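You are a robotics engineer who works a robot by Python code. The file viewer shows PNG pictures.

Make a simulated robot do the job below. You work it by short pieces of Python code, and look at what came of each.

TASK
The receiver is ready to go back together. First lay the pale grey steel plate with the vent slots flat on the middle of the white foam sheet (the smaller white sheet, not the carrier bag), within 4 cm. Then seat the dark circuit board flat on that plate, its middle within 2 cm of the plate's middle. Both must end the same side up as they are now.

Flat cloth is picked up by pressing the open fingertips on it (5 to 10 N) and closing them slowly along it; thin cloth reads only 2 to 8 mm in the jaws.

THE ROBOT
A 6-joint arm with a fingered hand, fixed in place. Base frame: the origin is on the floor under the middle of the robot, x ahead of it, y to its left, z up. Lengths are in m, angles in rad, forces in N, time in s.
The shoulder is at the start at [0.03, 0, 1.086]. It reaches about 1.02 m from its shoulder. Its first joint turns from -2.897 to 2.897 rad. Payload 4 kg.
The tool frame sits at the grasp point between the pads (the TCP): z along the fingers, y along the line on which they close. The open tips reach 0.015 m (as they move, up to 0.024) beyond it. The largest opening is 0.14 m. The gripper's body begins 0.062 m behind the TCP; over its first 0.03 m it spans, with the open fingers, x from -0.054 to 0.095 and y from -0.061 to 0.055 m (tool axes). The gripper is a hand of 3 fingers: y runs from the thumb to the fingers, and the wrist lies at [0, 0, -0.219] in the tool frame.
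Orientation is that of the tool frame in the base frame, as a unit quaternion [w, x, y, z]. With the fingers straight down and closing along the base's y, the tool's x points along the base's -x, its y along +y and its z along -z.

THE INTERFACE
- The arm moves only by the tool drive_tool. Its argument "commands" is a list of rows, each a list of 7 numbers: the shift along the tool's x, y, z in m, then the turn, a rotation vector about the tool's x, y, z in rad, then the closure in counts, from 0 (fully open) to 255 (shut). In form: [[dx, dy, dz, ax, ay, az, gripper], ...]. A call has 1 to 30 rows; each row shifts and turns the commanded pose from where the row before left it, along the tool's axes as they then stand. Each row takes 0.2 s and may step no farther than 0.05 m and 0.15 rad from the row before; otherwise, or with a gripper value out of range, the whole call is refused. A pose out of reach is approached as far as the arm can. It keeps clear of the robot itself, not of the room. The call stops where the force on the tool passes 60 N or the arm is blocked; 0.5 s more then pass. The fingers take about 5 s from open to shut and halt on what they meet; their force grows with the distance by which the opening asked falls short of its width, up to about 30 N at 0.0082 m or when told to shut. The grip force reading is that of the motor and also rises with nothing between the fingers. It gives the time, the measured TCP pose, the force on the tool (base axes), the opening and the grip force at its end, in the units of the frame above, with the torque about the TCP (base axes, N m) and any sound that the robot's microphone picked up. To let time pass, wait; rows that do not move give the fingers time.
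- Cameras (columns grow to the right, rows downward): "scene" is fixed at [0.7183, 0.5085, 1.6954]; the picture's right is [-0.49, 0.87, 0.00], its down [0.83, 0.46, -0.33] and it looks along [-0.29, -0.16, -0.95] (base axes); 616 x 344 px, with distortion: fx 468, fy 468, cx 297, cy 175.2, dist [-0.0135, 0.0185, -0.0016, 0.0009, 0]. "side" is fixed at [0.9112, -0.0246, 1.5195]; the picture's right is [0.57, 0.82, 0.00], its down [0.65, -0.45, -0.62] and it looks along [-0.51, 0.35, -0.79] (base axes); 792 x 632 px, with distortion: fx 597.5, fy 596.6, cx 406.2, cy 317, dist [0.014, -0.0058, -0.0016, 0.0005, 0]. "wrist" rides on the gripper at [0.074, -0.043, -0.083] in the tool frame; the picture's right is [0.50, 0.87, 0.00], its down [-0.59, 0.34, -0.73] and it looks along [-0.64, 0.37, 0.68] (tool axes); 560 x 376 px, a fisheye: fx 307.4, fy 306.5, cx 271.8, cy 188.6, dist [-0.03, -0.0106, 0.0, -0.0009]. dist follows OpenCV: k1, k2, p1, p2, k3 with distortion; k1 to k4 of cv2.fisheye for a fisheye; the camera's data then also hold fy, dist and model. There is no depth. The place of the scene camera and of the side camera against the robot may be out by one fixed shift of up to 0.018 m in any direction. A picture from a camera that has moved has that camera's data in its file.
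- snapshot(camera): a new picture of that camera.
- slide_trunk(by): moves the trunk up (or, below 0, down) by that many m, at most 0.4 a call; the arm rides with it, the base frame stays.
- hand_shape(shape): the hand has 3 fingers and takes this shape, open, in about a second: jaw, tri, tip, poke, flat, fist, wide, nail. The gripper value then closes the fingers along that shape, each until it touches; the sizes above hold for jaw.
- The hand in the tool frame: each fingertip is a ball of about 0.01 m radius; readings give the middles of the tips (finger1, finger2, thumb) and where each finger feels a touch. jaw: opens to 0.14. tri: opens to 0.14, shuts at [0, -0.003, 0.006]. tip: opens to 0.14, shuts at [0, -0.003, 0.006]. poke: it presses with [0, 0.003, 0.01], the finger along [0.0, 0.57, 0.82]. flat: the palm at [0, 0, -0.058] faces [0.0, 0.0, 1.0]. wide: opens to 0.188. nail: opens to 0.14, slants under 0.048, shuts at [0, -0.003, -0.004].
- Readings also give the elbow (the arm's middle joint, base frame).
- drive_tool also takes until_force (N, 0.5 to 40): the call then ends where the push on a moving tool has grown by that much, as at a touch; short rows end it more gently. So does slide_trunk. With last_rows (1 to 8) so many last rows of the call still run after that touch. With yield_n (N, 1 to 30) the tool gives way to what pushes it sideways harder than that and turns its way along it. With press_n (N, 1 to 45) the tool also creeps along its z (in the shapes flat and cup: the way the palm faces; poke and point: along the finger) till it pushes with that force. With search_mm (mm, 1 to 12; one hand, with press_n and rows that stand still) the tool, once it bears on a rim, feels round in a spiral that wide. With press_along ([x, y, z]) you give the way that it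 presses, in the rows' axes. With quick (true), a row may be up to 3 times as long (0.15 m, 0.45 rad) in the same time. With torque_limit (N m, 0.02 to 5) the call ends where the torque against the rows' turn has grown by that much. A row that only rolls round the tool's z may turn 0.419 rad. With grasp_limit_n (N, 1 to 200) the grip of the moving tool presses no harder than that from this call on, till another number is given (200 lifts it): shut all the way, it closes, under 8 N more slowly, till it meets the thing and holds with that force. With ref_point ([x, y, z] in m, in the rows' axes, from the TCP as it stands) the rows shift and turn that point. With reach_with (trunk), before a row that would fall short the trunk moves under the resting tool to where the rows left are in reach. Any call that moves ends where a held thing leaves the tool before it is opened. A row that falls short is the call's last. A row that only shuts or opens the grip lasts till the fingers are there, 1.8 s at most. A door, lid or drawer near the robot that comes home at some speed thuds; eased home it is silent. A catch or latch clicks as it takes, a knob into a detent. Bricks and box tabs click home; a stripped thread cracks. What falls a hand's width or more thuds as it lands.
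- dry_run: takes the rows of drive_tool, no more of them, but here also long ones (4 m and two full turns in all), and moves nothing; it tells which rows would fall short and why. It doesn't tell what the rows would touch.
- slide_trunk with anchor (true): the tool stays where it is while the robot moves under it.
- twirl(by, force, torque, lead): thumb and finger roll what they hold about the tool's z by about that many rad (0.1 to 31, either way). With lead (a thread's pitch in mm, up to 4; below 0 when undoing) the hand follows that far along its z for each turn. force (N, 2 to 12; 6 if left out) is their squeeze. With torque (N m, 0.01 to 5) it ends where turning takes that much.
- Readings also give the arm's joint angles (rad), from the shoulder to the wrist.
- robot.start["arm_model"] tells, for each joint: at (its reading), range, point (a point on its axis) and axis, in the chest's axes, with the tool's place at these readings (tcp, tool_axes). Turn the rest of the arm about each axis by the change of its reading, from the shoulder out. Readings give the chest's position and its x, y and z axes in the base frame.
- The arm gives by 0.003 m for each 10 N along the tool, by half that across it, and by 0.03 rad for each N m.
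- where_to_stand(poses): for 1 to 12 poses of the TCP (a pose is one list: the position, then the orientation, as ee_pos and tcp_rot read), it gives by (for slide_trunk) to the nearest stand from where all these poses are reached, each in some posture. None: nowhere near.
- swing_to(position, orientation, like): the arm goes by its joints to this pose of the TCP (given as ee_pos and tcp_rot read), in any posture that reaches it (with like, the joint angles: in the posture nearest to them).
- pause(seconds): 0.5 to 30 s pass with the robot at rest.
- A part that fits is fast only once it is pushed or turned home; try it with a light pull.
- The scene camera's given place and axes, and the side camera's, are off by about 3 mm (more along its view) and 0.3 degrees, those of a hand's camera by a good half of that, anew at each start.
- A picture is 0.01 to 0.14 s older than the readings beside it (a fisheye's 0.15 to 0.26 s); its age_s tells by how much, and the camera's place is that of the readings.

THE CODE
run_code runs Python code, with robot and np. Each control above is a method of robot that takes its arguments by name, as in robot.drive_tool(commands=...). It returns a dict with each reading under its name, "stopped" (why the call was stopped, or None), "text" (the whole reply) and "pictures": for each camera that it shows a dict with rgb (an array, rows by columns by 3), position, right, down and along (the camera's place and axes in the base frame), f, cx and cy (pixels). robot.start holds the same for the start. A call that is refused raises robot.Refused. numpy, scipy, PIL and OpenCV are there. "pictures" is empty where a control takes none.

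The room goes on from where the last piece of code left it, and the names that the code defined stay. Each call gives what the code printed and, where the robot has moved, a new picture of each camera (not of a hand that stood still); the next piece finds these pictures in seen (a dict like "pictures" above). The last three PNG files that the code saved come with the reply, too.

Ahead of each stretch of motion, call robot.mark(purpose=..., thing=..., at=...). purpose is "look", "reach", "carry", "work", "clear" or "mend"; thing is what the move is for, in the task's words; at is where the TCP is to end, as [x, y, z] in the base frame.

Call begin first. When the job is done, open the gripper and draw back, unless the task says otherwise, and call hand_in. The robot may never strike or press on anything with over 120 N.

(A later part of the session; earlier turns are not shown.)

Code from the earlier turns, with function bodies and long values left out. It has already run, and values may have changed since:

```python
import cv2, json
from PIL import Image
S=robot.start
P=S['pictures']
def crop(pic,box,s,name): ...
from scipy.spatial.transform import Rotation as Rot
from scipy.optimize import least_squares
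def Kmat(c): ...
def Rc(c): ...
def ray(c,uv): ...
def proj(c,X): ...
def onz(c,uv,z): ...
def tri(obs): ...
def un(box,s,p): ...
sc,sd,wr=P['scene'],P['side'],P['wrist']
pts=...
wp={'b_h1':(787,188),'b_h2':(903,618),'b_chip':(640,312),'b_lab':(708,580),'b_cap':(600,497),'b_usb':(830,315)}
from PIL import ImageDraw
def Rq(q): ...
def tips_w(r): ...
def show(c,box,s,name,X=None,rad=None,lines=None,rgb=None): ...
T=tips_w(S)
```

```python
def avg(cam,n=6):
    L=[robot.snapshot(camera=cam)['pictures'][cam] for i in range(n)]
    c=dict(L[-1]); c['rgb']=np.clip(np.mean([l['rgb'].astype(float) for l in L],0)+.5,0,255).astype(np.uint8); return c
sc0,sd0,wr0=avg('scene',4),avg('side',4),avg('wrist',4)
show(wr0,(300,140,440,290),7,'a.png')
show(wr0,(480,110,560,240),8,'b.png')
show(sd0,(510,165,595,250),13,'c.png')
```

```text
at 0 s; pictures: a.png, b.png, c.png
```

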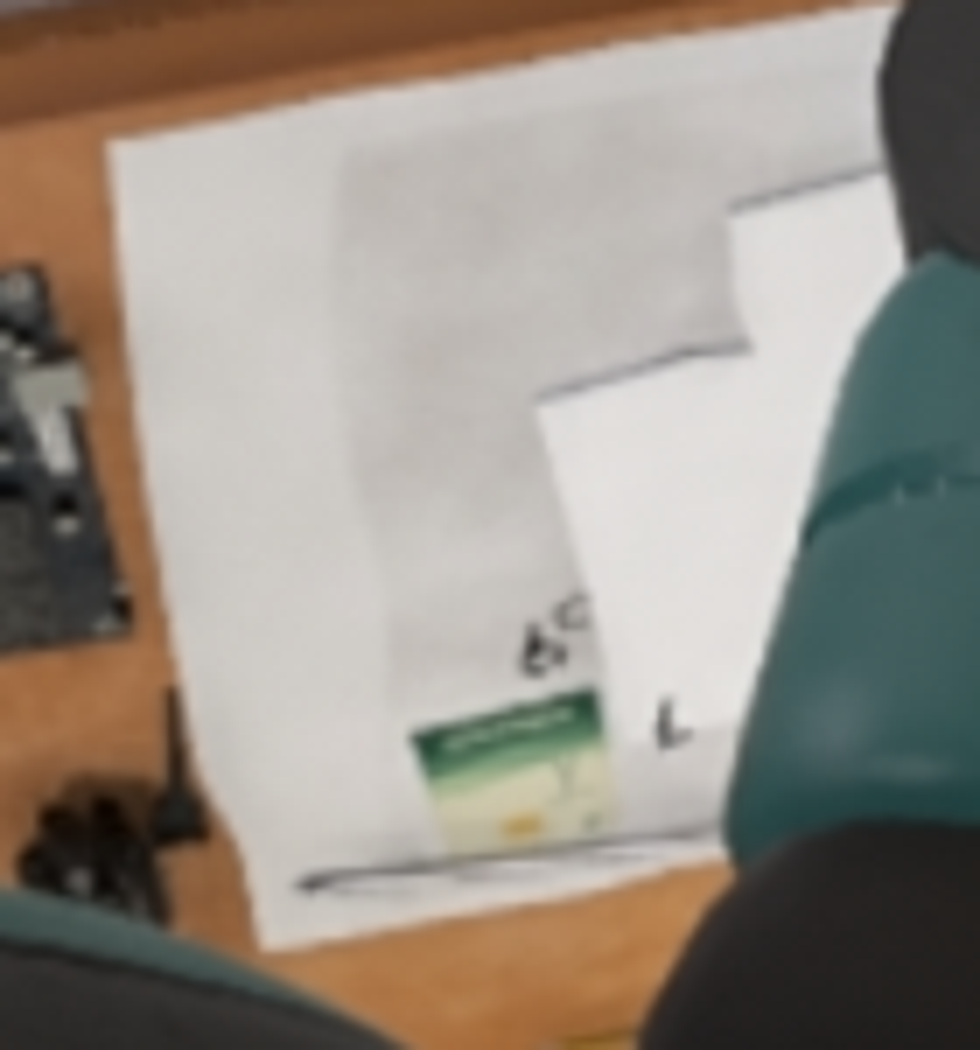

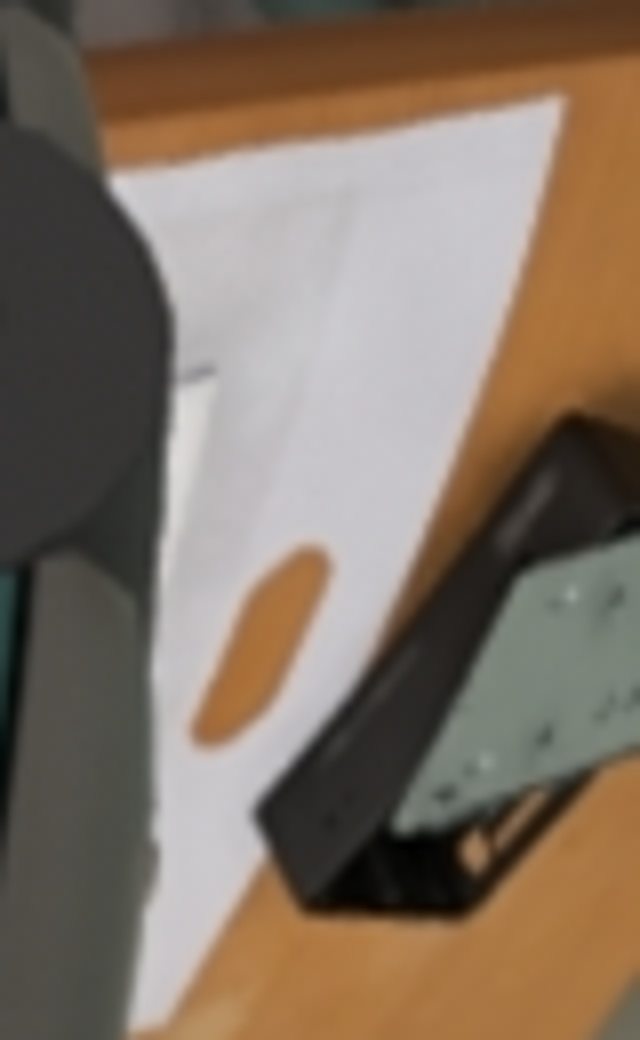

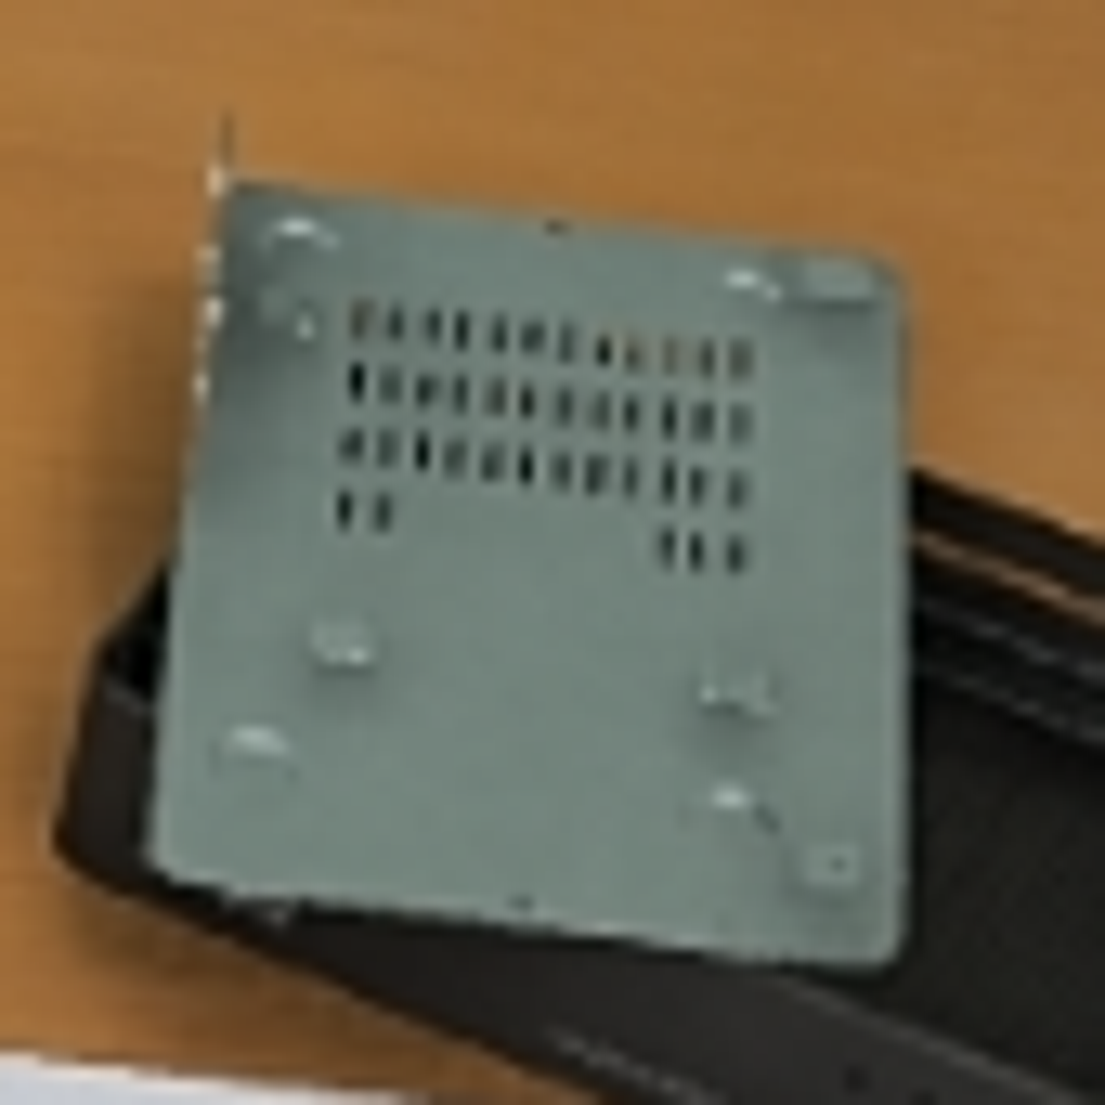

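```python
def subpix(c,uv,w=3):
    g=cv2.cvtColor(c['rgb'],cv2.COLOR_RGB2GRAY).astype(np.float32)
    p=np.array([[uv]],np.float32); cv2.cornerSubPix(g,p,(w,w),(-1,-1),(3,40,0.01)); return tuple(p[0,0].astype(float))
OBS={k:{'side':a,'scene':b} for k,(a,b) in pts.items()}
for k,p in wp.items(): OBS[k]['w0']=un((215,160),9,p)
OBS['f6']['w0']=un((300,140),7,(537,404));OBS['f8']['w0']=un((300,140),7,(730,215));OBS['f7']['w0']=un((300,140),7,(754,354))
OBS['f1']['w0']=un((480,110),8,(217,376));OBS['hole2']['w0']=un((480,110),8,(465,707))
OBS['plD']['w0']=un((480,110),8,(522,570));OBS['plC']['w0']=un((480,110),8,(385,843))
OBS['bag1']={'w0':un((300,140),7,(106,143)),'side':un((405,445),7,(80,47)),'scene':subpix(sc0,(192,214))}
OBS['bag2']={'w0':un((480,110),8,(568,94)),'side':subpix(sd0,(456,242)),'scene':subpix(sc0,(382,163))}
OBS['bag3']={'w0':un((300,140),7,(262,952)),'side':subpix(sd0,(682,498))}
OBS['bag4']={'side':subpix(sd0,(656,267)),'scene':subpix(sc0,(442,325))}
OBS['card']={'w0':un((300,140),7,(408,732)),'side':un((445,265),5,(713,917)),'scene':un((230,185),6,(70,806))}
print({k:OBS[k] for k in OBS if 'bag' in k})
KN=[(T[2],'side',un((140,240),6,(233,855))),(T[1],'side',un((140,240),6,(1018,803))),(T[0],'scene',un((70,20),8,(880,350))),(T[1],'scene',un((70,20),8,(512,848)))]
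CAM={'side':sd0,'scene':sc0,'w0':wr0}
def corr(c,name,x):
    c=dict(c)
    if name=='side': dp=x[0:3]+x[3:6]; dr=x[6:9]
    elif name=='scene': dp=x[0:3]+x[9:12]; dr=x[12:15]
    else: dp=Rc(c).T@x[15:18]; dr=x[18:21]
    R=Rot.from_rotvec(dr).as_matrix()@Rc(c)
    c['position']=c['position']+dp; c['right'],c['down'],c['along']=R; return c
def BA():
    keys=list(OBS); X0=np.array([tri([(CAM[n],uv) for n,uv in OBS[k].items()])[0] for k in keys])
    sig=np.r_[[.012]*3,[.002]*3,[.004]*3,[.002]*3,[.004]*3,[.001]*3,[.002]*3]
    def res(v):
        x=v[:21];X=v[21:].reshape(-1,3);C={n:corr(c,n,x) for n,c in CAM.items()};r=[x/sig]
        for n in C:
            ids=[i for i,k in enumerate(keys) if n in OBS[k]]
            if ids: r.append(((proj(C[n],X[ids])-np.array([OBS[keys[i]][n] for i in ids]))/0.5).ravel())
        for Xk,n,uv in KN: r.append((proj(C[n],Xk)[0]-uv)/1.0)
        return np.concatenate(r)
    s=least_squares(res,np.r_[np.zeros(21),X0.ravel()],loss='soft_l1',x_scale=0.001)
    print('rms',np.sqrt(np.mean(s.fun**2)),'\n',s.x[:21].reshape(-1,3), s.fun[-2*len(KN):])
    return s.x[:21],dict(zip(keys,s.x[21:].reshape(-1,3)))
XC,W=BA()
for k in W: print(k,W[k])
```

```text
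{'bag1': {'w0': (314.7142857142857, 160.0), 'side': (416.0, 451.2857142857143), 'scene': (np.float64(192.52528381347656), np.float64(211.20228576660156))}, 'bag2': {'w0': (550.5625, 121.3125), 'side': (np.float64(454.67108154296875), np.float64(241.5053253173828)), 'scene': (np.float64(379.8977355957031), np.float64(161.24960327148438))}, 'bag3': {'w0': (337.0, 275.57142857142856), 'side': (np.float64(682.1392211914062), np.float64(499.3296813964844))}, 'bag4': {'side': (np.float64(656.0299682617188), np.float64(266.5887145996094)), 'scene': (np.float64(442.069580078125), np.float64(324.98974609375))}}
rms 0.5659630982492918 
 [[-0.0025 -0.0149 -0.0009]
 [-0.0012  0.0008 -0.002 ]
 [ 0.001   0.003   0.0017]
 [ 0.0011 -0.0012  0.0019]
 [-0.0003  0.0072 -0.0037]
 [ 0.0011  0.0002  0.0001]
 [ 0.0002 -0.0006 -0.0001]] [ 1.789  -0.4592 -0.3396 -0.1357 -0.2063  0.34    0.0754 -0.4289]
plA [0.2923 0.6607 0.7893]
plB [0.3613 0.7293 0.7893]
plC [0.4666 0.6257 0.7901]
plD [0.3948 0.5559 0.7882]
hole1 [0.3288 0.6916 0.7905]
hole2 [0.4271 0.5936 0.7889]
b_h1 [0.6557 0.1833 0.7555]
b_h2 [0.7423 0.27   0.7544]
b_chip [0.6904 0.1781 0.7567]
b_lab [0.7411 0.224  0.7619]
b_cap [0.7254 0.1913 0.7662]
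b_usb [0.6717 0.2023 0.7613]
b_tun [0.7102 0.1343 0.7653]
f1 [0.4318 0.4473 0.7566]
f2 [0.5628 0.6063 0.7594]
f3 [0.7089 0.4928 0.7753]
f4 [0.6819 0.4636 0.7565]
f5 [0.7181 0.4377 0.7554]
f6 [0.627  0.3046 0.756 ]
f7 [0.5877 0.3372 0.7575]
f8 [0.5613 0.2999 0.7566]
f9 [0.477  0.3664 0.7571]
f10 [0.5021 0.4026 0.7561]
bag1 [0.6155 0.1773 0.7541]
bag2 [0.3222 0.4689 0.7556]
bag3 [0.8679 0.4247 0.7537]
bag4 [0.568  0.7192 0.7537]
card [0.7457 0.3755 0.7533]
at 0 s; pictures: none, as the robot has not moved
```

```python
def C(c,n): return corr(c,n,XC)
def ortho(c,ctr,ang,half,z,res=0.0002,grid=0.01,name=None,circ=None,poly=None):
    ex=np.array([np.cos(ang),np.sin(ang)]);ey=np.array([-ex[1],ex[0]])
    us=np.arange(-half[0],half[0],res);vs=np.arange(half[1],-half[1],-res)
    U,V=np.meshgrid(us,vs);XY=np.array(ctr[:2])+U[...,None]*ex+V[...,None]*ey
    X=np.c_[XY.reshape(-1,2),np.full(U.size,z)]
    q=(X-c['position'])@Rc(c).T
    if c['model']=='fisheye': uv=proj(c,X)
    else:
        x=q[:,0]/q[:,2];y=q[:,1]/q[:,2];k1,k2,p1,p2,k3=c['dist'];r2=x*x+y*y;g=1+k1*r2+k2*r2*r2
        uv=np.c_[c['cx']+c['f']*(x*g+2*p1*x*y+p2*(r2+2*x*x)),c['cy']+c['fy']*(y*g+p1*(r2+2*y*y)+2*p2*x*y)]
    uv=uv.reshape(U.shape+(2,)).astype(np.float32)
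    im=Image.fromarray(cv2.remap(c['rgb'],uv[...,0],uv[...,1],cv2.INTER_CUBIC));d=ImageDraw.Draw(im,'RGBA')
    f=lambda u,v:((u+half[0])/res,(half[1]-v)/res)
    if grid:
        for i in range(-40,41):
            a=i*grid;col=(255,255,0,130 if i%5==0 else 45)
            d.line([f(a,-1),f(a,1)],fill=col);d.line([f(-1,a),f(1,a)],fill=col)
            d.text((f(a,0)[0]+2,2),str(int(round(a*1000))),fill=(0,0,255));d.text((2,f(0,a)[1]+2),str(int(round(a*1000))),fill=(0,0,255))
    loc=lambda p:((np.array(p[:2])-ctr[:2])@ex,(np.array(p[:2])-ctr[:2])@ey)
    for p,r in (circ or []):
        u,v=f(*loc(p));r/=res;d.ellipse((u-r,v-r,u+r,v+r),outline=(255,0,0,255))
    for L in (poly or []): d.line([f(*loc(p)) for p in L],fill=(255,0,0,255))
    if name: im.save(name)
    return np.array(im)
pc=(W['plA']+W['plB']+W['plC']+W['plD'])/4
pl=(W['plA']+W['plB']-W['plC']-W['plD'])/2; pang=np.arctan2(pl[1],pl[0])
print(pc,np.linalg.norm(pl),np.degrees(pang),np.linalg.norm(W['plA']-W['plB']),np.linalg.norm(W['plC']-W['plD']))
F=np.array([W['f%d'%i][:2] for i in range(1,11)]);m=cv2.moments((F*1000).astype(np.float32));fc=np.array([m['m10'],m['m01']])/m['m00']/1000
print('foam',fc,cv2.minAreaRect((F*1000).astype(np.float32)))
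bd=W['b_h2']-W['b_h1'];bang=np.arctan2(bd[1],bd[0]);print(np.degrees(bang))
bc=np.array([0.728,0.198,0.755])
ortho(C(sd0,'side'),pc,pang,(0.12,0.12),0.789,0.00022,name='a.png')
ortho(C(sc0,'scene'),pc,pang,(0.12,0.12),0.789,0.00022,name='b.png')
ortho(C(sd0,'side'),bc,bang,(0.13,0.12),0.756,0.00022,name='c.png');
```

```text
[0.3787 0.6429 0.7892] 0.1471504595807914 134.9068916217588 0.09733326876945879 0.10016326905062849
foam [0.5804 0.4468] ((579.892578125, 439.888427734375), (242.8520050048828, 241.6396026611328), 51.732765197753906)
45.061323907840524
at 0 s; pictures: a.png, b.png, c.png
```

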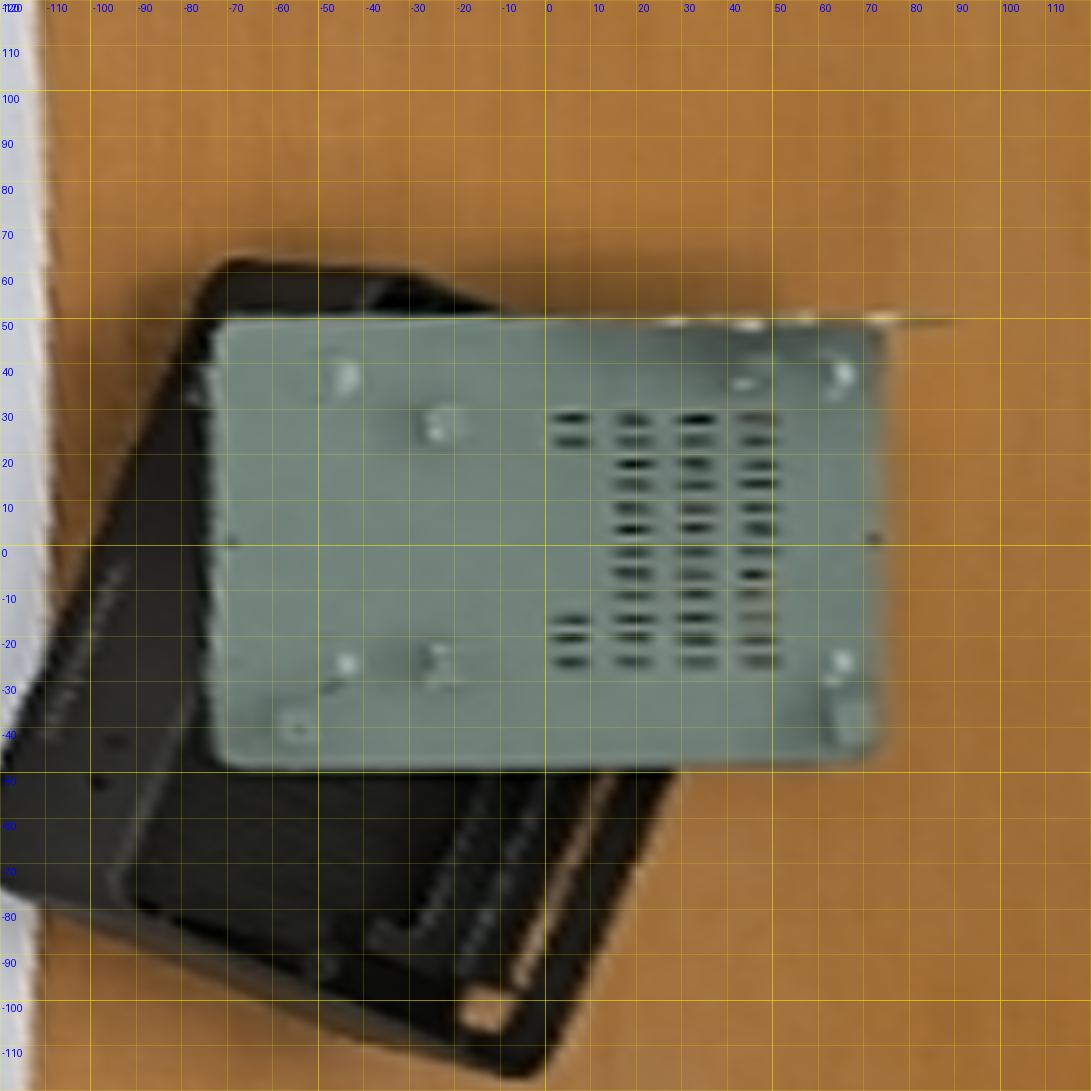

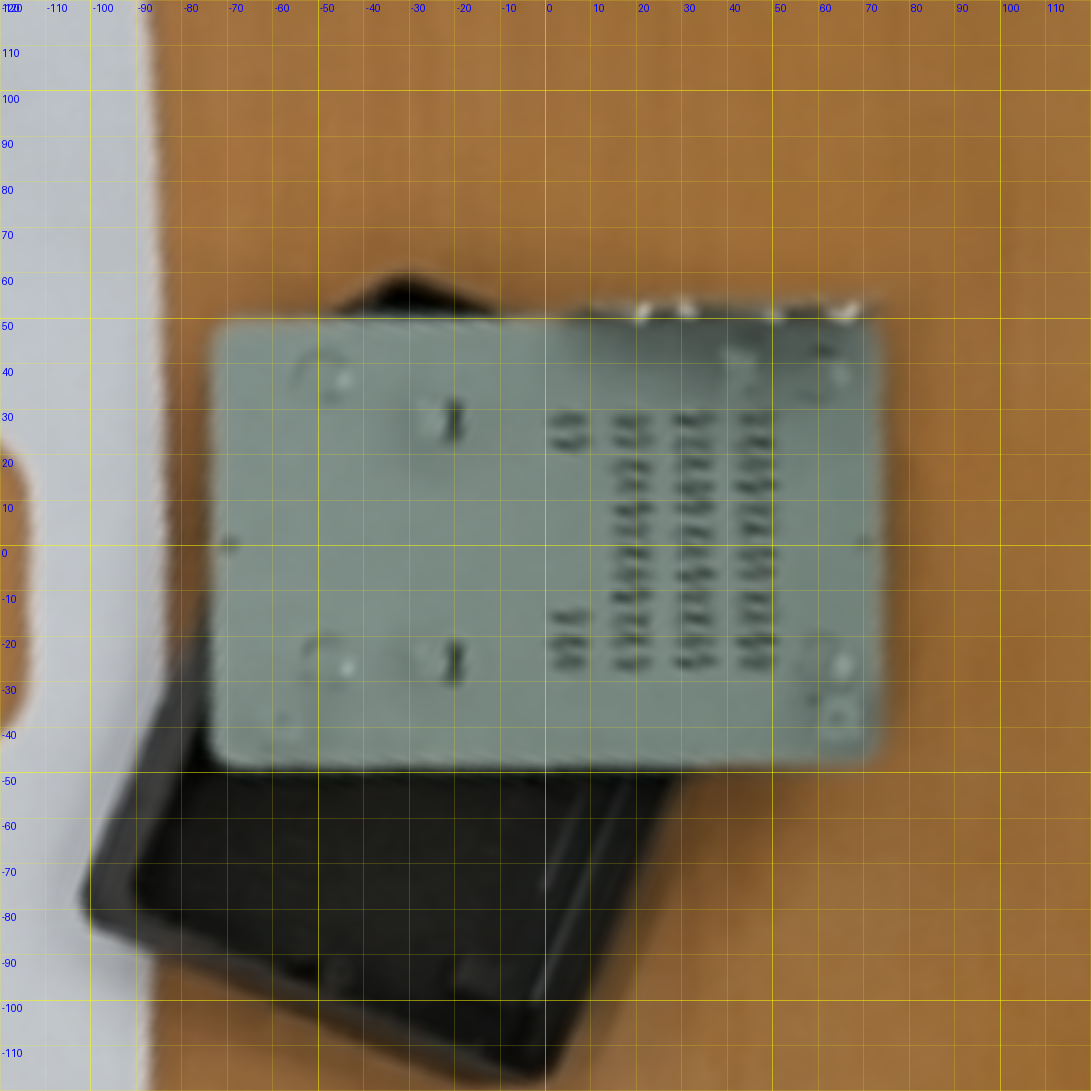

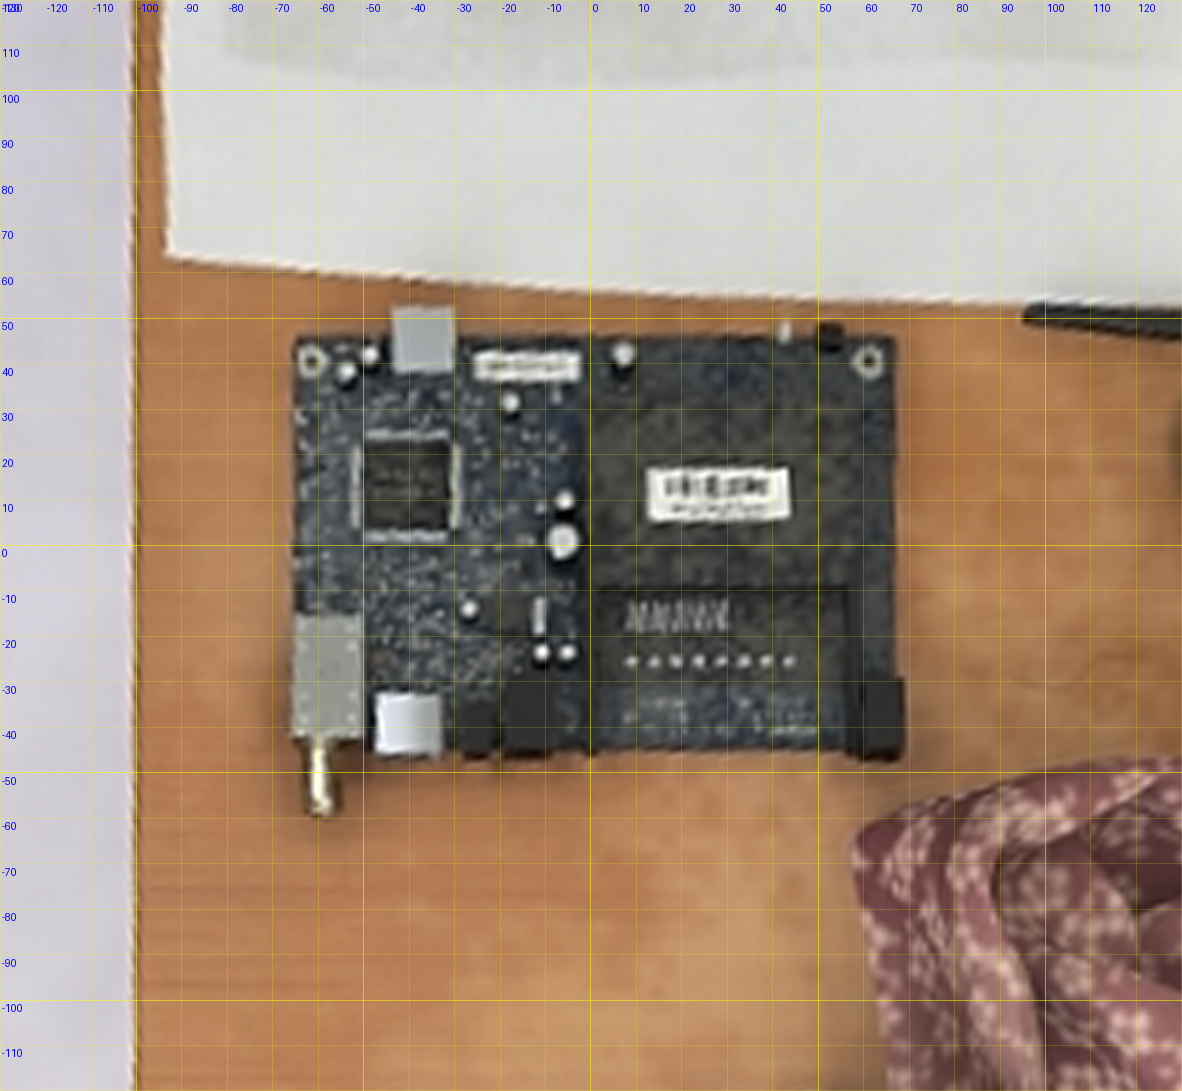

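```python
for uv in [(395,43),(398,75),(412,108),(432,133)]: print('curtain',onz(C(sc0,'scene'),uv,0.03))
for uv in [(285,293),(330,299),(380,296),(437,308)]: print('curtain',onz(C(sd0,'side'),uv,0.03))
def Rpsi(psi):
    y=np.array([np.cos(psi),np.sin(psi),0]);z=np.array([0,0,-1.]);return np.c_[np.cross(y,z),y,z]
def quat(R):
    q=Rot.from_matrix(R).as_quat();return [float(q[3]),float(q[0]),float(q[1]),float(q[2])]
def L2W(ctr,ang,u,v,z): return np.array([ctr[0]+u*np.cos(ang)-v*np.sin(ang),ctr[1]+u*np.sin(ang)+v*np.cos(ang),z])
def W2L(ctr,ang,p):
    d=np.array(p)[...,:2]-ctr[:2];return np.stack([d@[np.cos(ang),np.sin(ang)],d@[-np.sin(ang),np.cos(ang)]],-1)
def rows_from(p0,R0,poses,g):
    rows=[];p,R=np.array(p0,float),R0
    gs=np.broadcast_to(g,(len(poses),))
    for (p1,R1),gi in zip(poses,gs):
        rows.append([float(a) for a in np.r_[R.T@(p1-p),Rot.from_matrix(R.T@R1).as_rotvec(),gi]]);p,R=p1,R1
    return rows
def bez(ctrl,t):
    Q=[np.array(c,float) for c in ctrl]
    while len(Q)>1: Q=[(1-t)*a+t*b for a,b in zip(Q[:-1],Q[1:])]
    return Q[0]
def path(st,ctrl,R1,g,vmax=0.045,wmax=0.13,rot=(0,1),nmin=2):
    p0=np.array(st['ee_pos']);R0=Rq(st['tcp_rot']);ctrl=[p0]+list(ctrl)
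    ts=np.linspace(0,1,400);B=np.array([bez(ctrl,t) for t in ts]);s=np.r_[0,np.cumsum(np.linalg.norm(np.diff(B,axis=0),axis=1))]+ts*1e-9
    rv=Rot.from_matrix(R0.T@R1).as_rotvec()
    for n in range(nmin,90):
        tt=(np.arange(n)+.5)/n;v=np.sin(np.pi/2*np.minimum(1,np.minimum(tt,1-tt)/0.28));f=np.cumsum(v)/v.sum()
        fr=np.clip((f-rot[0])/(rot[1]-rot[0]),0,1)
        poses=[(np.array([np.interp(a*s[-1],s,B[:,i]) for i in range(3)]),R0@Rot.from_rotvec(rv*b).as_matrix()) for a,b in zip(f,fr)]
        rows=rows_from(p0,R0,poses,g);A=np.array(rows)
        if np.linalg.norm(A[:,:3],axis=1).max()<=vmax and np.linalg.norm(A[:,3:6],axis=1).max()<=wmax: return rows
def tri_grasp(u1,a=0.074,b=0.0495,d=0.0095):
    h=(b+d)*np.sqrt(3);um=a+d-h;u2=2*um-u1
    t=np.array([[u1,b+d],[u2,-b-d],[a+d,-np.sqrt(3)/2*(u1-u2)]]);c=t.mean(0)
    return t,c,np.linalg.norm(t[0]-c),np.arctan2(*(c-t[0])[::-1])
t,c,r,a=tri_grasp(-0.002);print(t,c,r,np.degrees(a+pang))
psi_p=a+pang;gp=L2W(pc,pang,c[0],c[1],0.798);print(gp)
print(robot.where_to_stand(poses=[list(map(float,gp))+quat(Rpsi(psi_p)),list(map(float,gp+[0,0,0.08]))+quat(Rpsi(psi_p)),[0.59,0.45,0.77]+quat(Rpsi(-0.42)),[0.728,0.198,0.768]+quat(Rpsi(-0.26)),[0.728,0.198,0.85]+quat(Rpsi(-0.26))])['text'])
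hov=gp+[0,0,0.075]
rows=path(S,[hov+[0.02,-0.1,0.08],hov],Rpsi(psi_p),0);print(len(rows))
print(robot.dry_run(commands=rows+[[0,0,0.075,0,0,0,0]])['text'])
```

```text
curtain [-0.4862  0.2765  0.03  ]
curtain [-0.3539  0.3519  0.03  ]
curtain [-0.2451  0.4635  0.03  ]
curtain [-0.1839  0.5762  0.03  ]
curtain [-0.3617  0.3529  0.03  ]
curtain [-0.2561  0.4611  0.03  ]
curtain [-0.1747  0.6013  0.03  ]
curtain [-0.0288  0.724   0.03  ]
[[-0.002   0.059 ]
 [-0.0354 -0.059 ]
 [ 0.0835 -0.0289]] [ 0.0154 -0.0096] 0.07080103014728525 59.11077545297131
[0.3747 0.6606 0.798 ]
by: 0.0
19
every row is in reach
fingertips at the last pose, as now bent (base frame): [[0.334, 0.73, 0.793], [0.454, 0.659, 0.793], [0.333, 0.591, 0.793]]
at 0 s; pictures: scene, wrist, side
```

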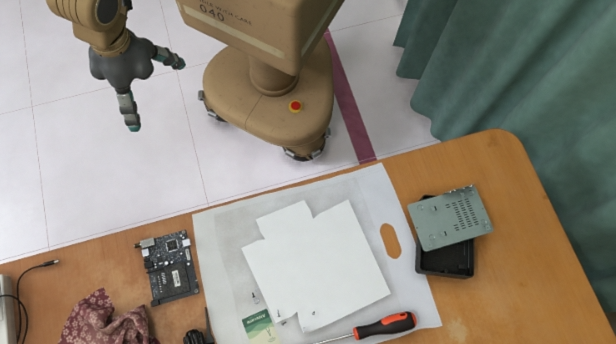

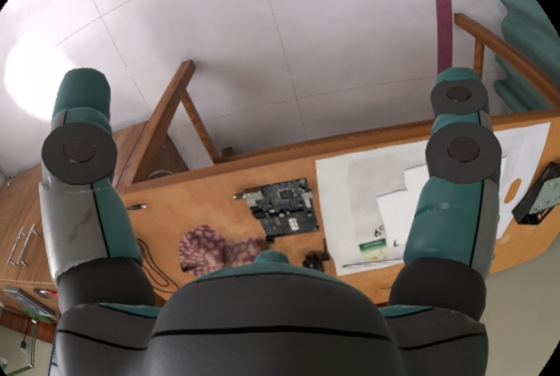

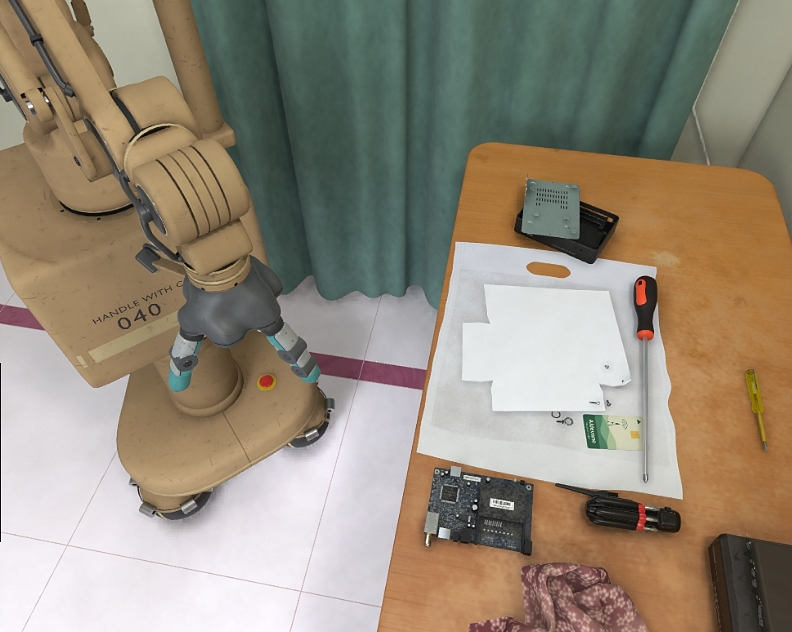

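```python
hov=gp+[0,0,0.06]
robot.mark(purpose='reach',thing='pale grey steel plate',at=[float(a) for a in gp])
rows=path(S,[hov+[0.015,-0.08,0.09],hov],Rpsi(psi_p),0)
st=robot.drive_tool(commands=rows);print(st['text']);print(hov)
```

```text
t: 4.8
ee_pos: [0.3735, 0.6603, 0.8602]
tcp_rot: [0.0, 0.264, 0.965, -0.002]
force: [0.1, -0.1, 0.0]
wrist_torque: [0.03, -0.01, 0.02]
gripper_width: 0.1402
grip_force: 0.0
shape: jaw
fingertips: [[0.0703, 0.0408, 0.0059], [-0.0696, 0.0398, 0.0057], [-0.0003, -0.0797, 0.0059]]
joint angles: [-1.091, 1.197, 0.0, 1.998, -0.002, 1.574, 0.054]
elbow: [0.1862, 0.2999, 1.218]
joints allow a turn about the tool's z of: [2.967, -2.967]
trunk travel left (down, up): [-0.085, 0.505]
chest position: [0.0, 0.0017, 1.0853]
chest axes: [[1.0, 0.0, -0.0002], [0.0, 1.0, -0.0003], [0.0002, 0.0003, 1.0]]
[0.3747 0.6606 0.858 ]
at 5 s; pictures: scene, wrist, side
```

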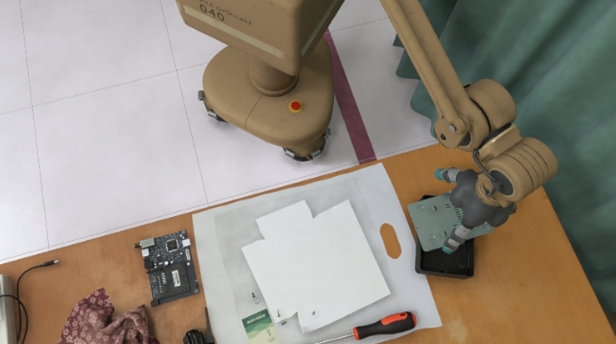

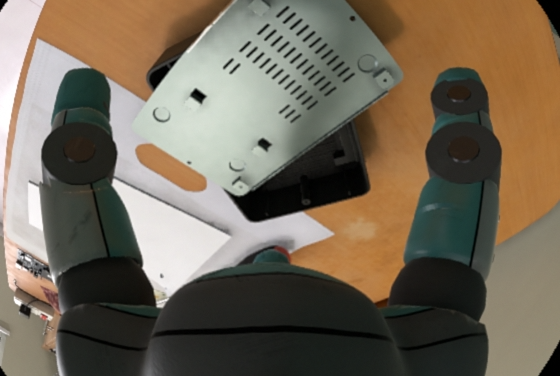

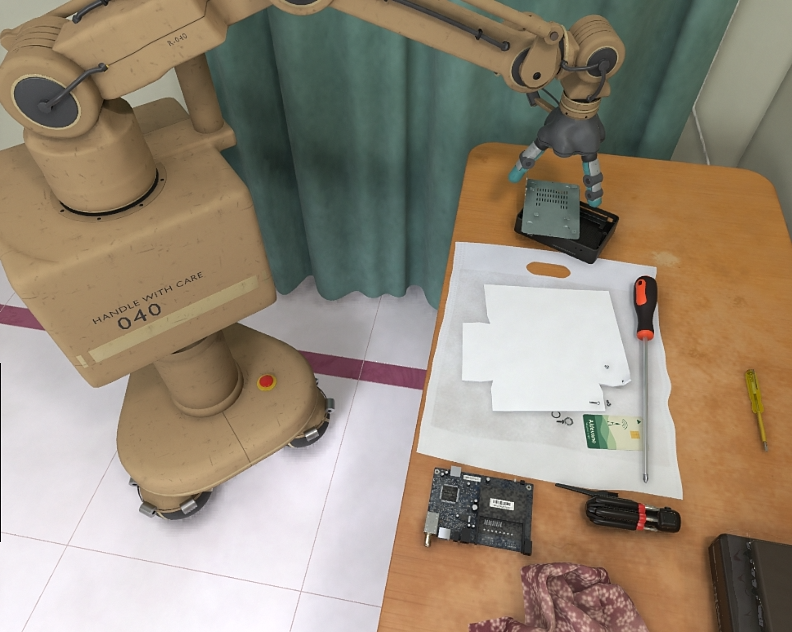

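```python
w1=avg('wrist',3);st1=st;sd1=seen['side'];sc1=seen['scene']
show(w1,(120,0,420,235),4,'a.png')
ortho(C(w1,'w'),pc,pang,(0.12,0.11),0.789,0.00022,name='b.png',circ=[(p,0.01) for p in tips_w(st)])
show(C(sd1,'side'),(490,120,650,270),7,'c.png',tips_w(st),0.01)
```

```text
at 5 s; pictures: a.png, b.png, c.png
```

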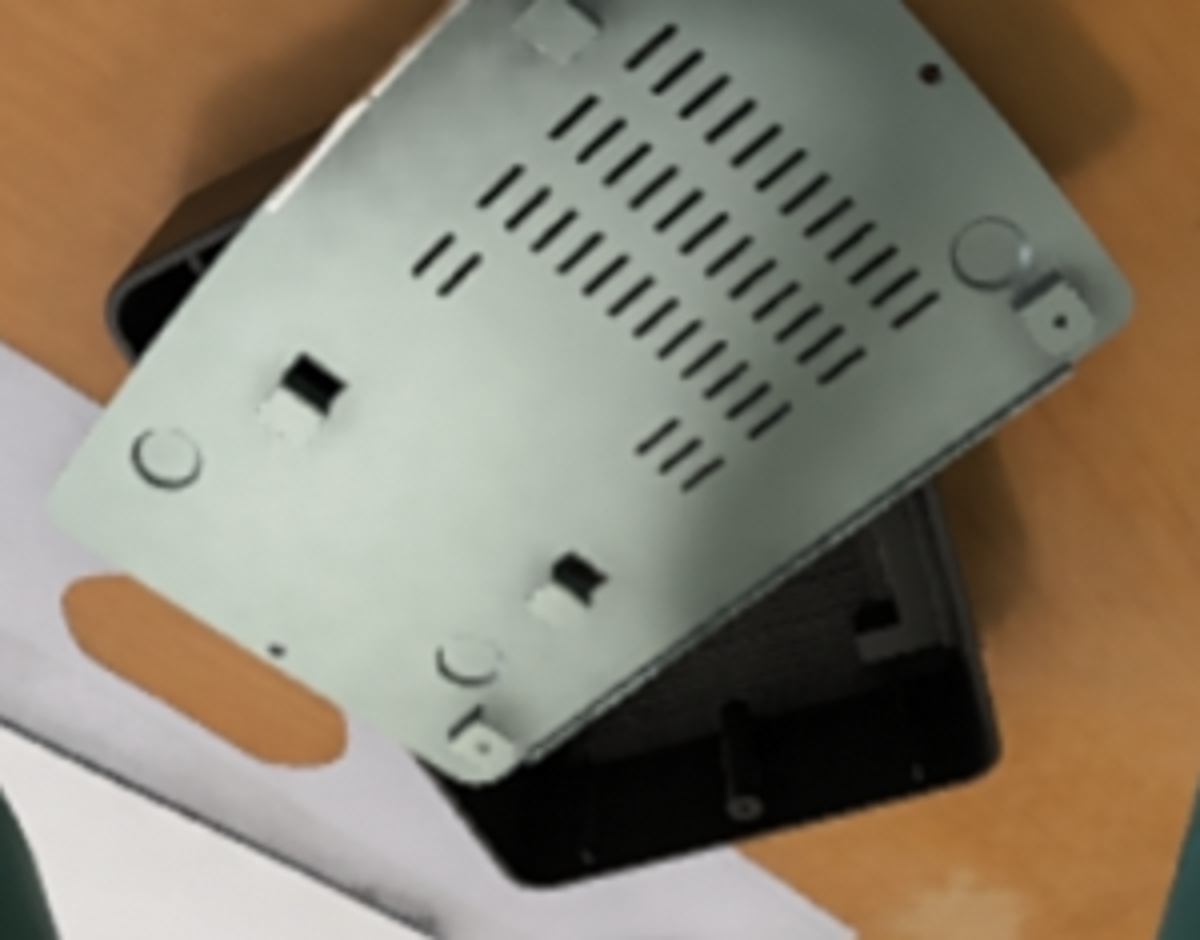

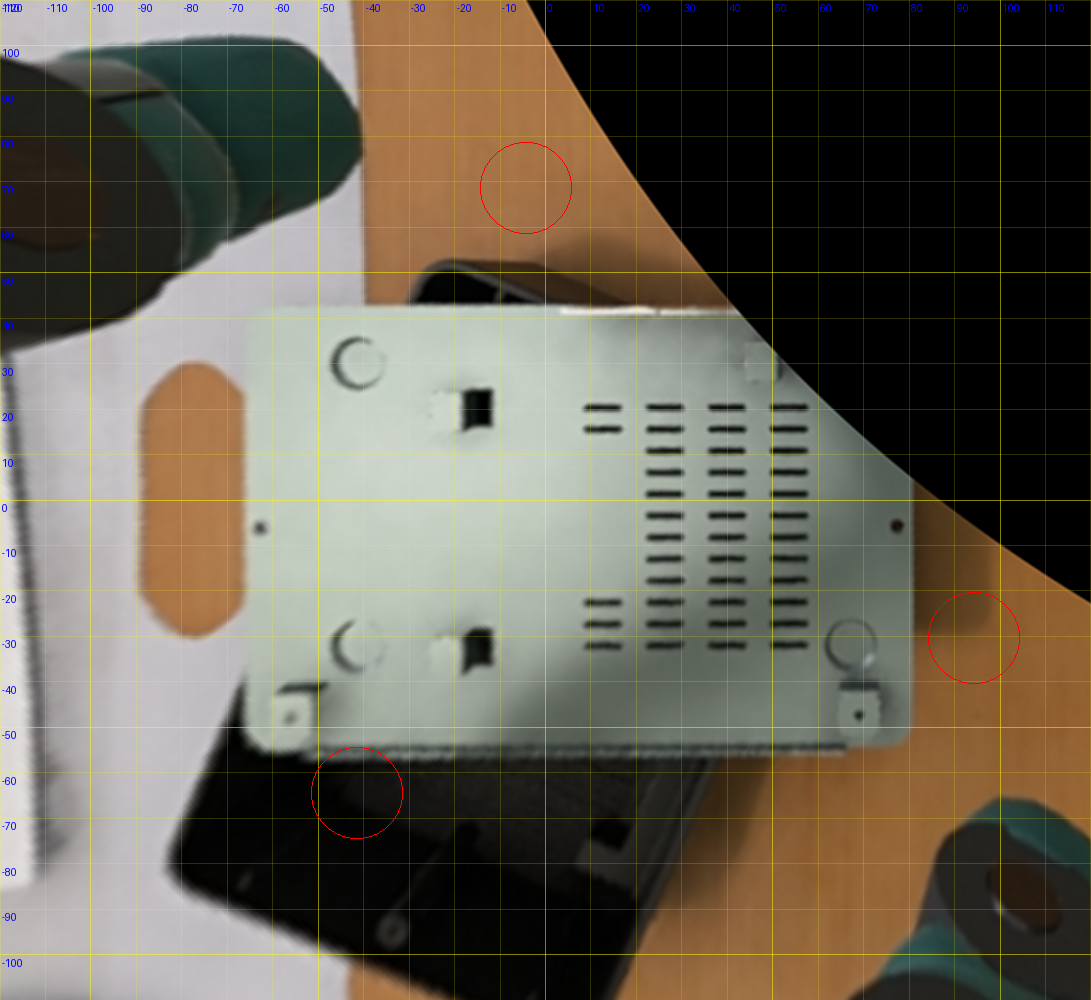

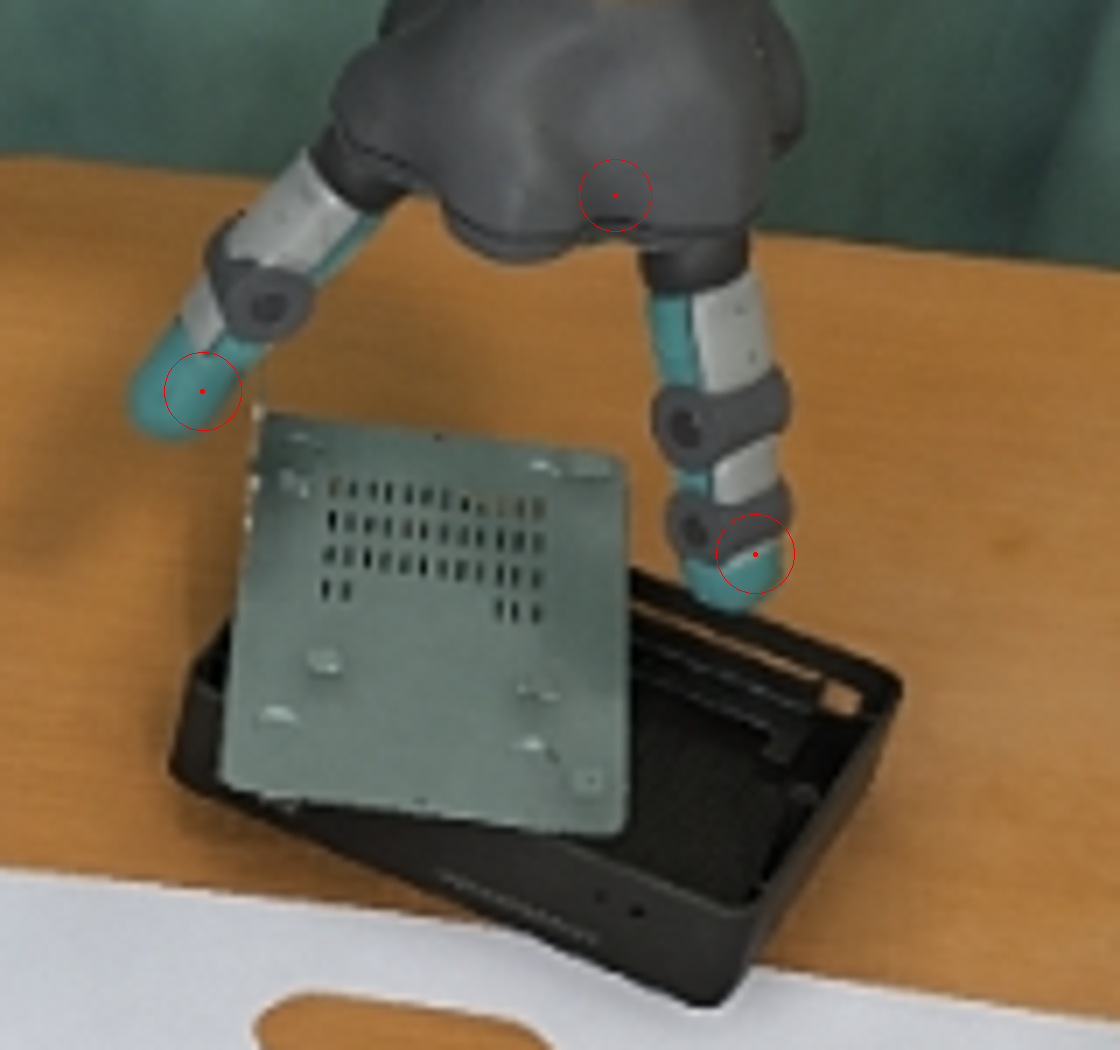

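```python
CAM['w1']=w1
u1=lambda p:un((120,0),4,p)
OBS['hole1']['w1']=u1((930,73));OBS['hole2']['w1']=u1((276,651))
us=lambda p:un((510,165),13,p);uc=lambda p:un((390,165),8,p)
OBS['hole1']['side']=us((555,228));OBS['hole2']['side']=us((523,903))
OBS['s1']={'w1':u1((651,48)),'side':us((362,320)),'scene':uc((608,273))}
OBS['s2']={'w1':u1((916,310)),'side':us((741,359)),'scene':uc((695,476))}
OBS['s3']={'w1':u1((434,256)),'side':us((345,510)),'scene':uc((457,318))}
OBS['s4']={'w1':u1((703,473)),'side':us((736,553)),'scene':uc((538,521))}
OBS['bag2']['w1']=subpix(w1,(38,39));OBS['bag4']['w1']=subpix(w1,(334,234));OBS['f2']['w1']=subpix(w1,(231,235));OBS['f1']['w1']=(28.5,181.5)
print([OBS[k]['w1'] for k in('bag2','bag4','f2')])
T1=tips_w(st1)
KN+= [(T1[2],'side',un((490,120),7,(170,400))),(T1[1],'side',un((490,120),7,(730,570)))]
XC,W=BA()
for k in W: print(k,W[k],{n:np.round(proj(C(CAM[n],n),W[k])[0]-uv,1).tolist() for n,uv in OBS[k].items()})
show(C(w1,'w'),(0,0,560,376),2.5,'a.png',[W[k] for k in W])
show(C(sc1,'scene'),(400,140,540,290),7,'b.png',T1,0.01)
show(C(sd1,'side'),(490,120,650,270),7,'c.png',T1,0.01)
```

```text
[(np.float64(36.88047409057617), np.float64(37.608070373535156)), (np.float64(334.2710266113281), np.float64(233.43028259277344)), (np.float64(230.08277893066406), np.float64(235.6224365234375))]
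rms 2.770157615191468 
 [[ 0.0024 -0.0165  0.0074]
 [-0.0015  0.0001 -0.0027]
 [ 0.0018  0.0005 -0.0033]
 [ 0.0017 -0.0004  0.0039]
 [ 0.0021  0.0007 -0.0085]
 [ 0.0001  0.0003 -0.0003]
 [ 0.0008 -0.     -0.0027]] [ 2.9664  0.0388 -0.8499 -0.1888 -0.6223  0.6083  0.5945 -0.6188  1.0958 -0.5428 -0.71   -2.0453]
plA [0.2922 0.6703 0.786 ] {'side': [-0.1, -0.1], 'scene': [-0.0, 0.2]}
plB [0.3624 0.7397 0.7858] {'side': [-0.2, -0.1], 'scene': [-0.0, 0.2]}
plC [0.4691 0.6333 0.7877] {'side': [0.3, -0.2], 'scene': [-0.2, -0.1], 'w0': [0.0, -0.2]}
plD [0.3961 0.5629 0.7858] {'side': [0.1, 0.1], 'scene': [0.1, -0.3], 'w0': [-0.1, 0.0]}
hole1 [0.3288 0.7015 0.7867] {'side': [0.0, 0.1], 'scene': [0.0, -0.2], 'w1': [0.0, 0.0]}
hole2 [0.4293 0.6007 0.787 ] {'side': [0.1, -0.1], 'scene': [-0.1, 0.0], 'w0': [-0.2, 0.3], 'w1': [-0.0, -0.1]}
b_h1 [0.6584 0.184  0.7534] {'side': [-0.0, 0.0], 'scene': [0.1, -0.0], 'w0': [-0.0, 0.0]}
b_h2 [0.7464 0.2714 0.7521] {'side': [-0.3, 0.3], 'scene': [0.3, 0.0], 'w0': [0.2, 0.3]}
b_chip [0.6935 0.1787 0.7546] {'side': [0.0, 0.0], 'scene': [-0.1, -0.1], 'w0': [0.1, -0.0]}
b_lab [0.7449 0.2248 0.7598] {'side': [-0.0, -0.1], 'scene': [0.0, 0.1], 'w0': [-0.1, -0.0]}
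b_cap [0.7289 0.1919 0.7641] {'side': [-0.1, -0.1], 'scene': [0.2, 0.1], 'w0': [-0.2, 0.0]}
b_usb [0.6747 0.2032 0.7592] {'side': [-0.1, 0.1], 'scene': [0.0, 0.1], 'w0': [0.1, 0.1]}
b_tun [0.7131 0.1343 0.763 ] {'side': [0.1, 0.0], 'scene': [0.0, -0.1]}
f1 [0.447  0.4358 0.7851] {'side': [-0.6, -2.9], 'scene': [-9.1, -2.1], 'w0': [-0.4, 14.4], 'w1': [9.1, -0.2]}
f2 [0.5663 0.6123 0.7563] {'side': [-0.7, 0.1], 'scene': [-0.4, -0.1], 'w1': [0.6, 0.2]}
f3 [0.7141 0.4968 0.7734] {'side': [-0.1, -0.0], 'scene': [-0.0, 0.1]}
f4 [0.6865 0.4675 0.7543] {'side': [-0.3, -0.2], 'scene': [-0.1, 0.7]}
f5 [0.7231 0.4411 0.7533] {'side': [0.1, 0.1], 'scene': [0.0, -0.2]}
f6 [0.63   0.3069 0.7538] {'side': [0.2, 0.0], 'scene': [-0.1, -0.2], 'w0': [0.0, -0.0]}
f7 [0.5905 0.3401 0.7552] {'side': [0.1, 0.1], 'scene': [0.1, -0.2], 'w0': [0.0, 0.0]}
f8 [0.5636 0.3025 0.7543] {'side': [0.2, 0.4], 'scene': [-0.2, -0.2], 'w0': [0.5, -0.0]}
f9 [0.4784 0.3705 0.7546] {'side': [0.1, 0.0], 'scene': [0.0, -0.1]}
f10 [0.5041 0.407  0.7537] {'side': [0.1, 0.1], 'scene': [0.0, -0.2]}
bag1 [0.6177 0.1781 0.7522] {'w0': [0.5, -0.1], 'side': [-0.3, -0.1], 'scene': [-1.0, 2.4]}
bag2 [0.3217 0.4773 0.7507] {'w0': [-0.4, -0.1], 'side': [0.6, 0.3], 'scene': [1.0, 0.5], 'w1': [-1.2, -0.2]}
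bag3 [0.8745 0.4275 0.751 ] {'w0': [-0.6, -0.2], 'side': [0.1, -0.2]}
bag4 [0.5723 0.7276 0.7501] {'side': [-0.1, 0.0], 'scene': [-0.2, 0.0], 'w1': [0.2, 0.1]}
card [0.7504 0.3782 0.7509] {'w0': [0.1, -0.1], 'side': [-0.1, -0.1], 'scene': [-0.2, 0.2]}
s1 [0.3272 0.6656 0.7862] {'w1': [-0.2, -0.1], 'side': [0.2, -0.0], 'scene': [0.5, 0.4]}
s2 [0.3652 0.7035 0.786 ] {'w1': [0.1, 0.1], 'side': [-0.0, 0.3], 'scene': [0.1, -0.3]}
s3 [0.3568 0.6361 0.7863] {'w1': [-0.2, -0.1], 'side': [0.5, 0.0], 'scene': [0.4, 0.4]}
s4 [0.3947 0.674  0.7858] {'w1': [-0.0, 0.0], 'side': [-0.0, 0.3], 'scene': [0.3, -0.2]}
at 5 s; pictures: a.png, b.png, c.png
```

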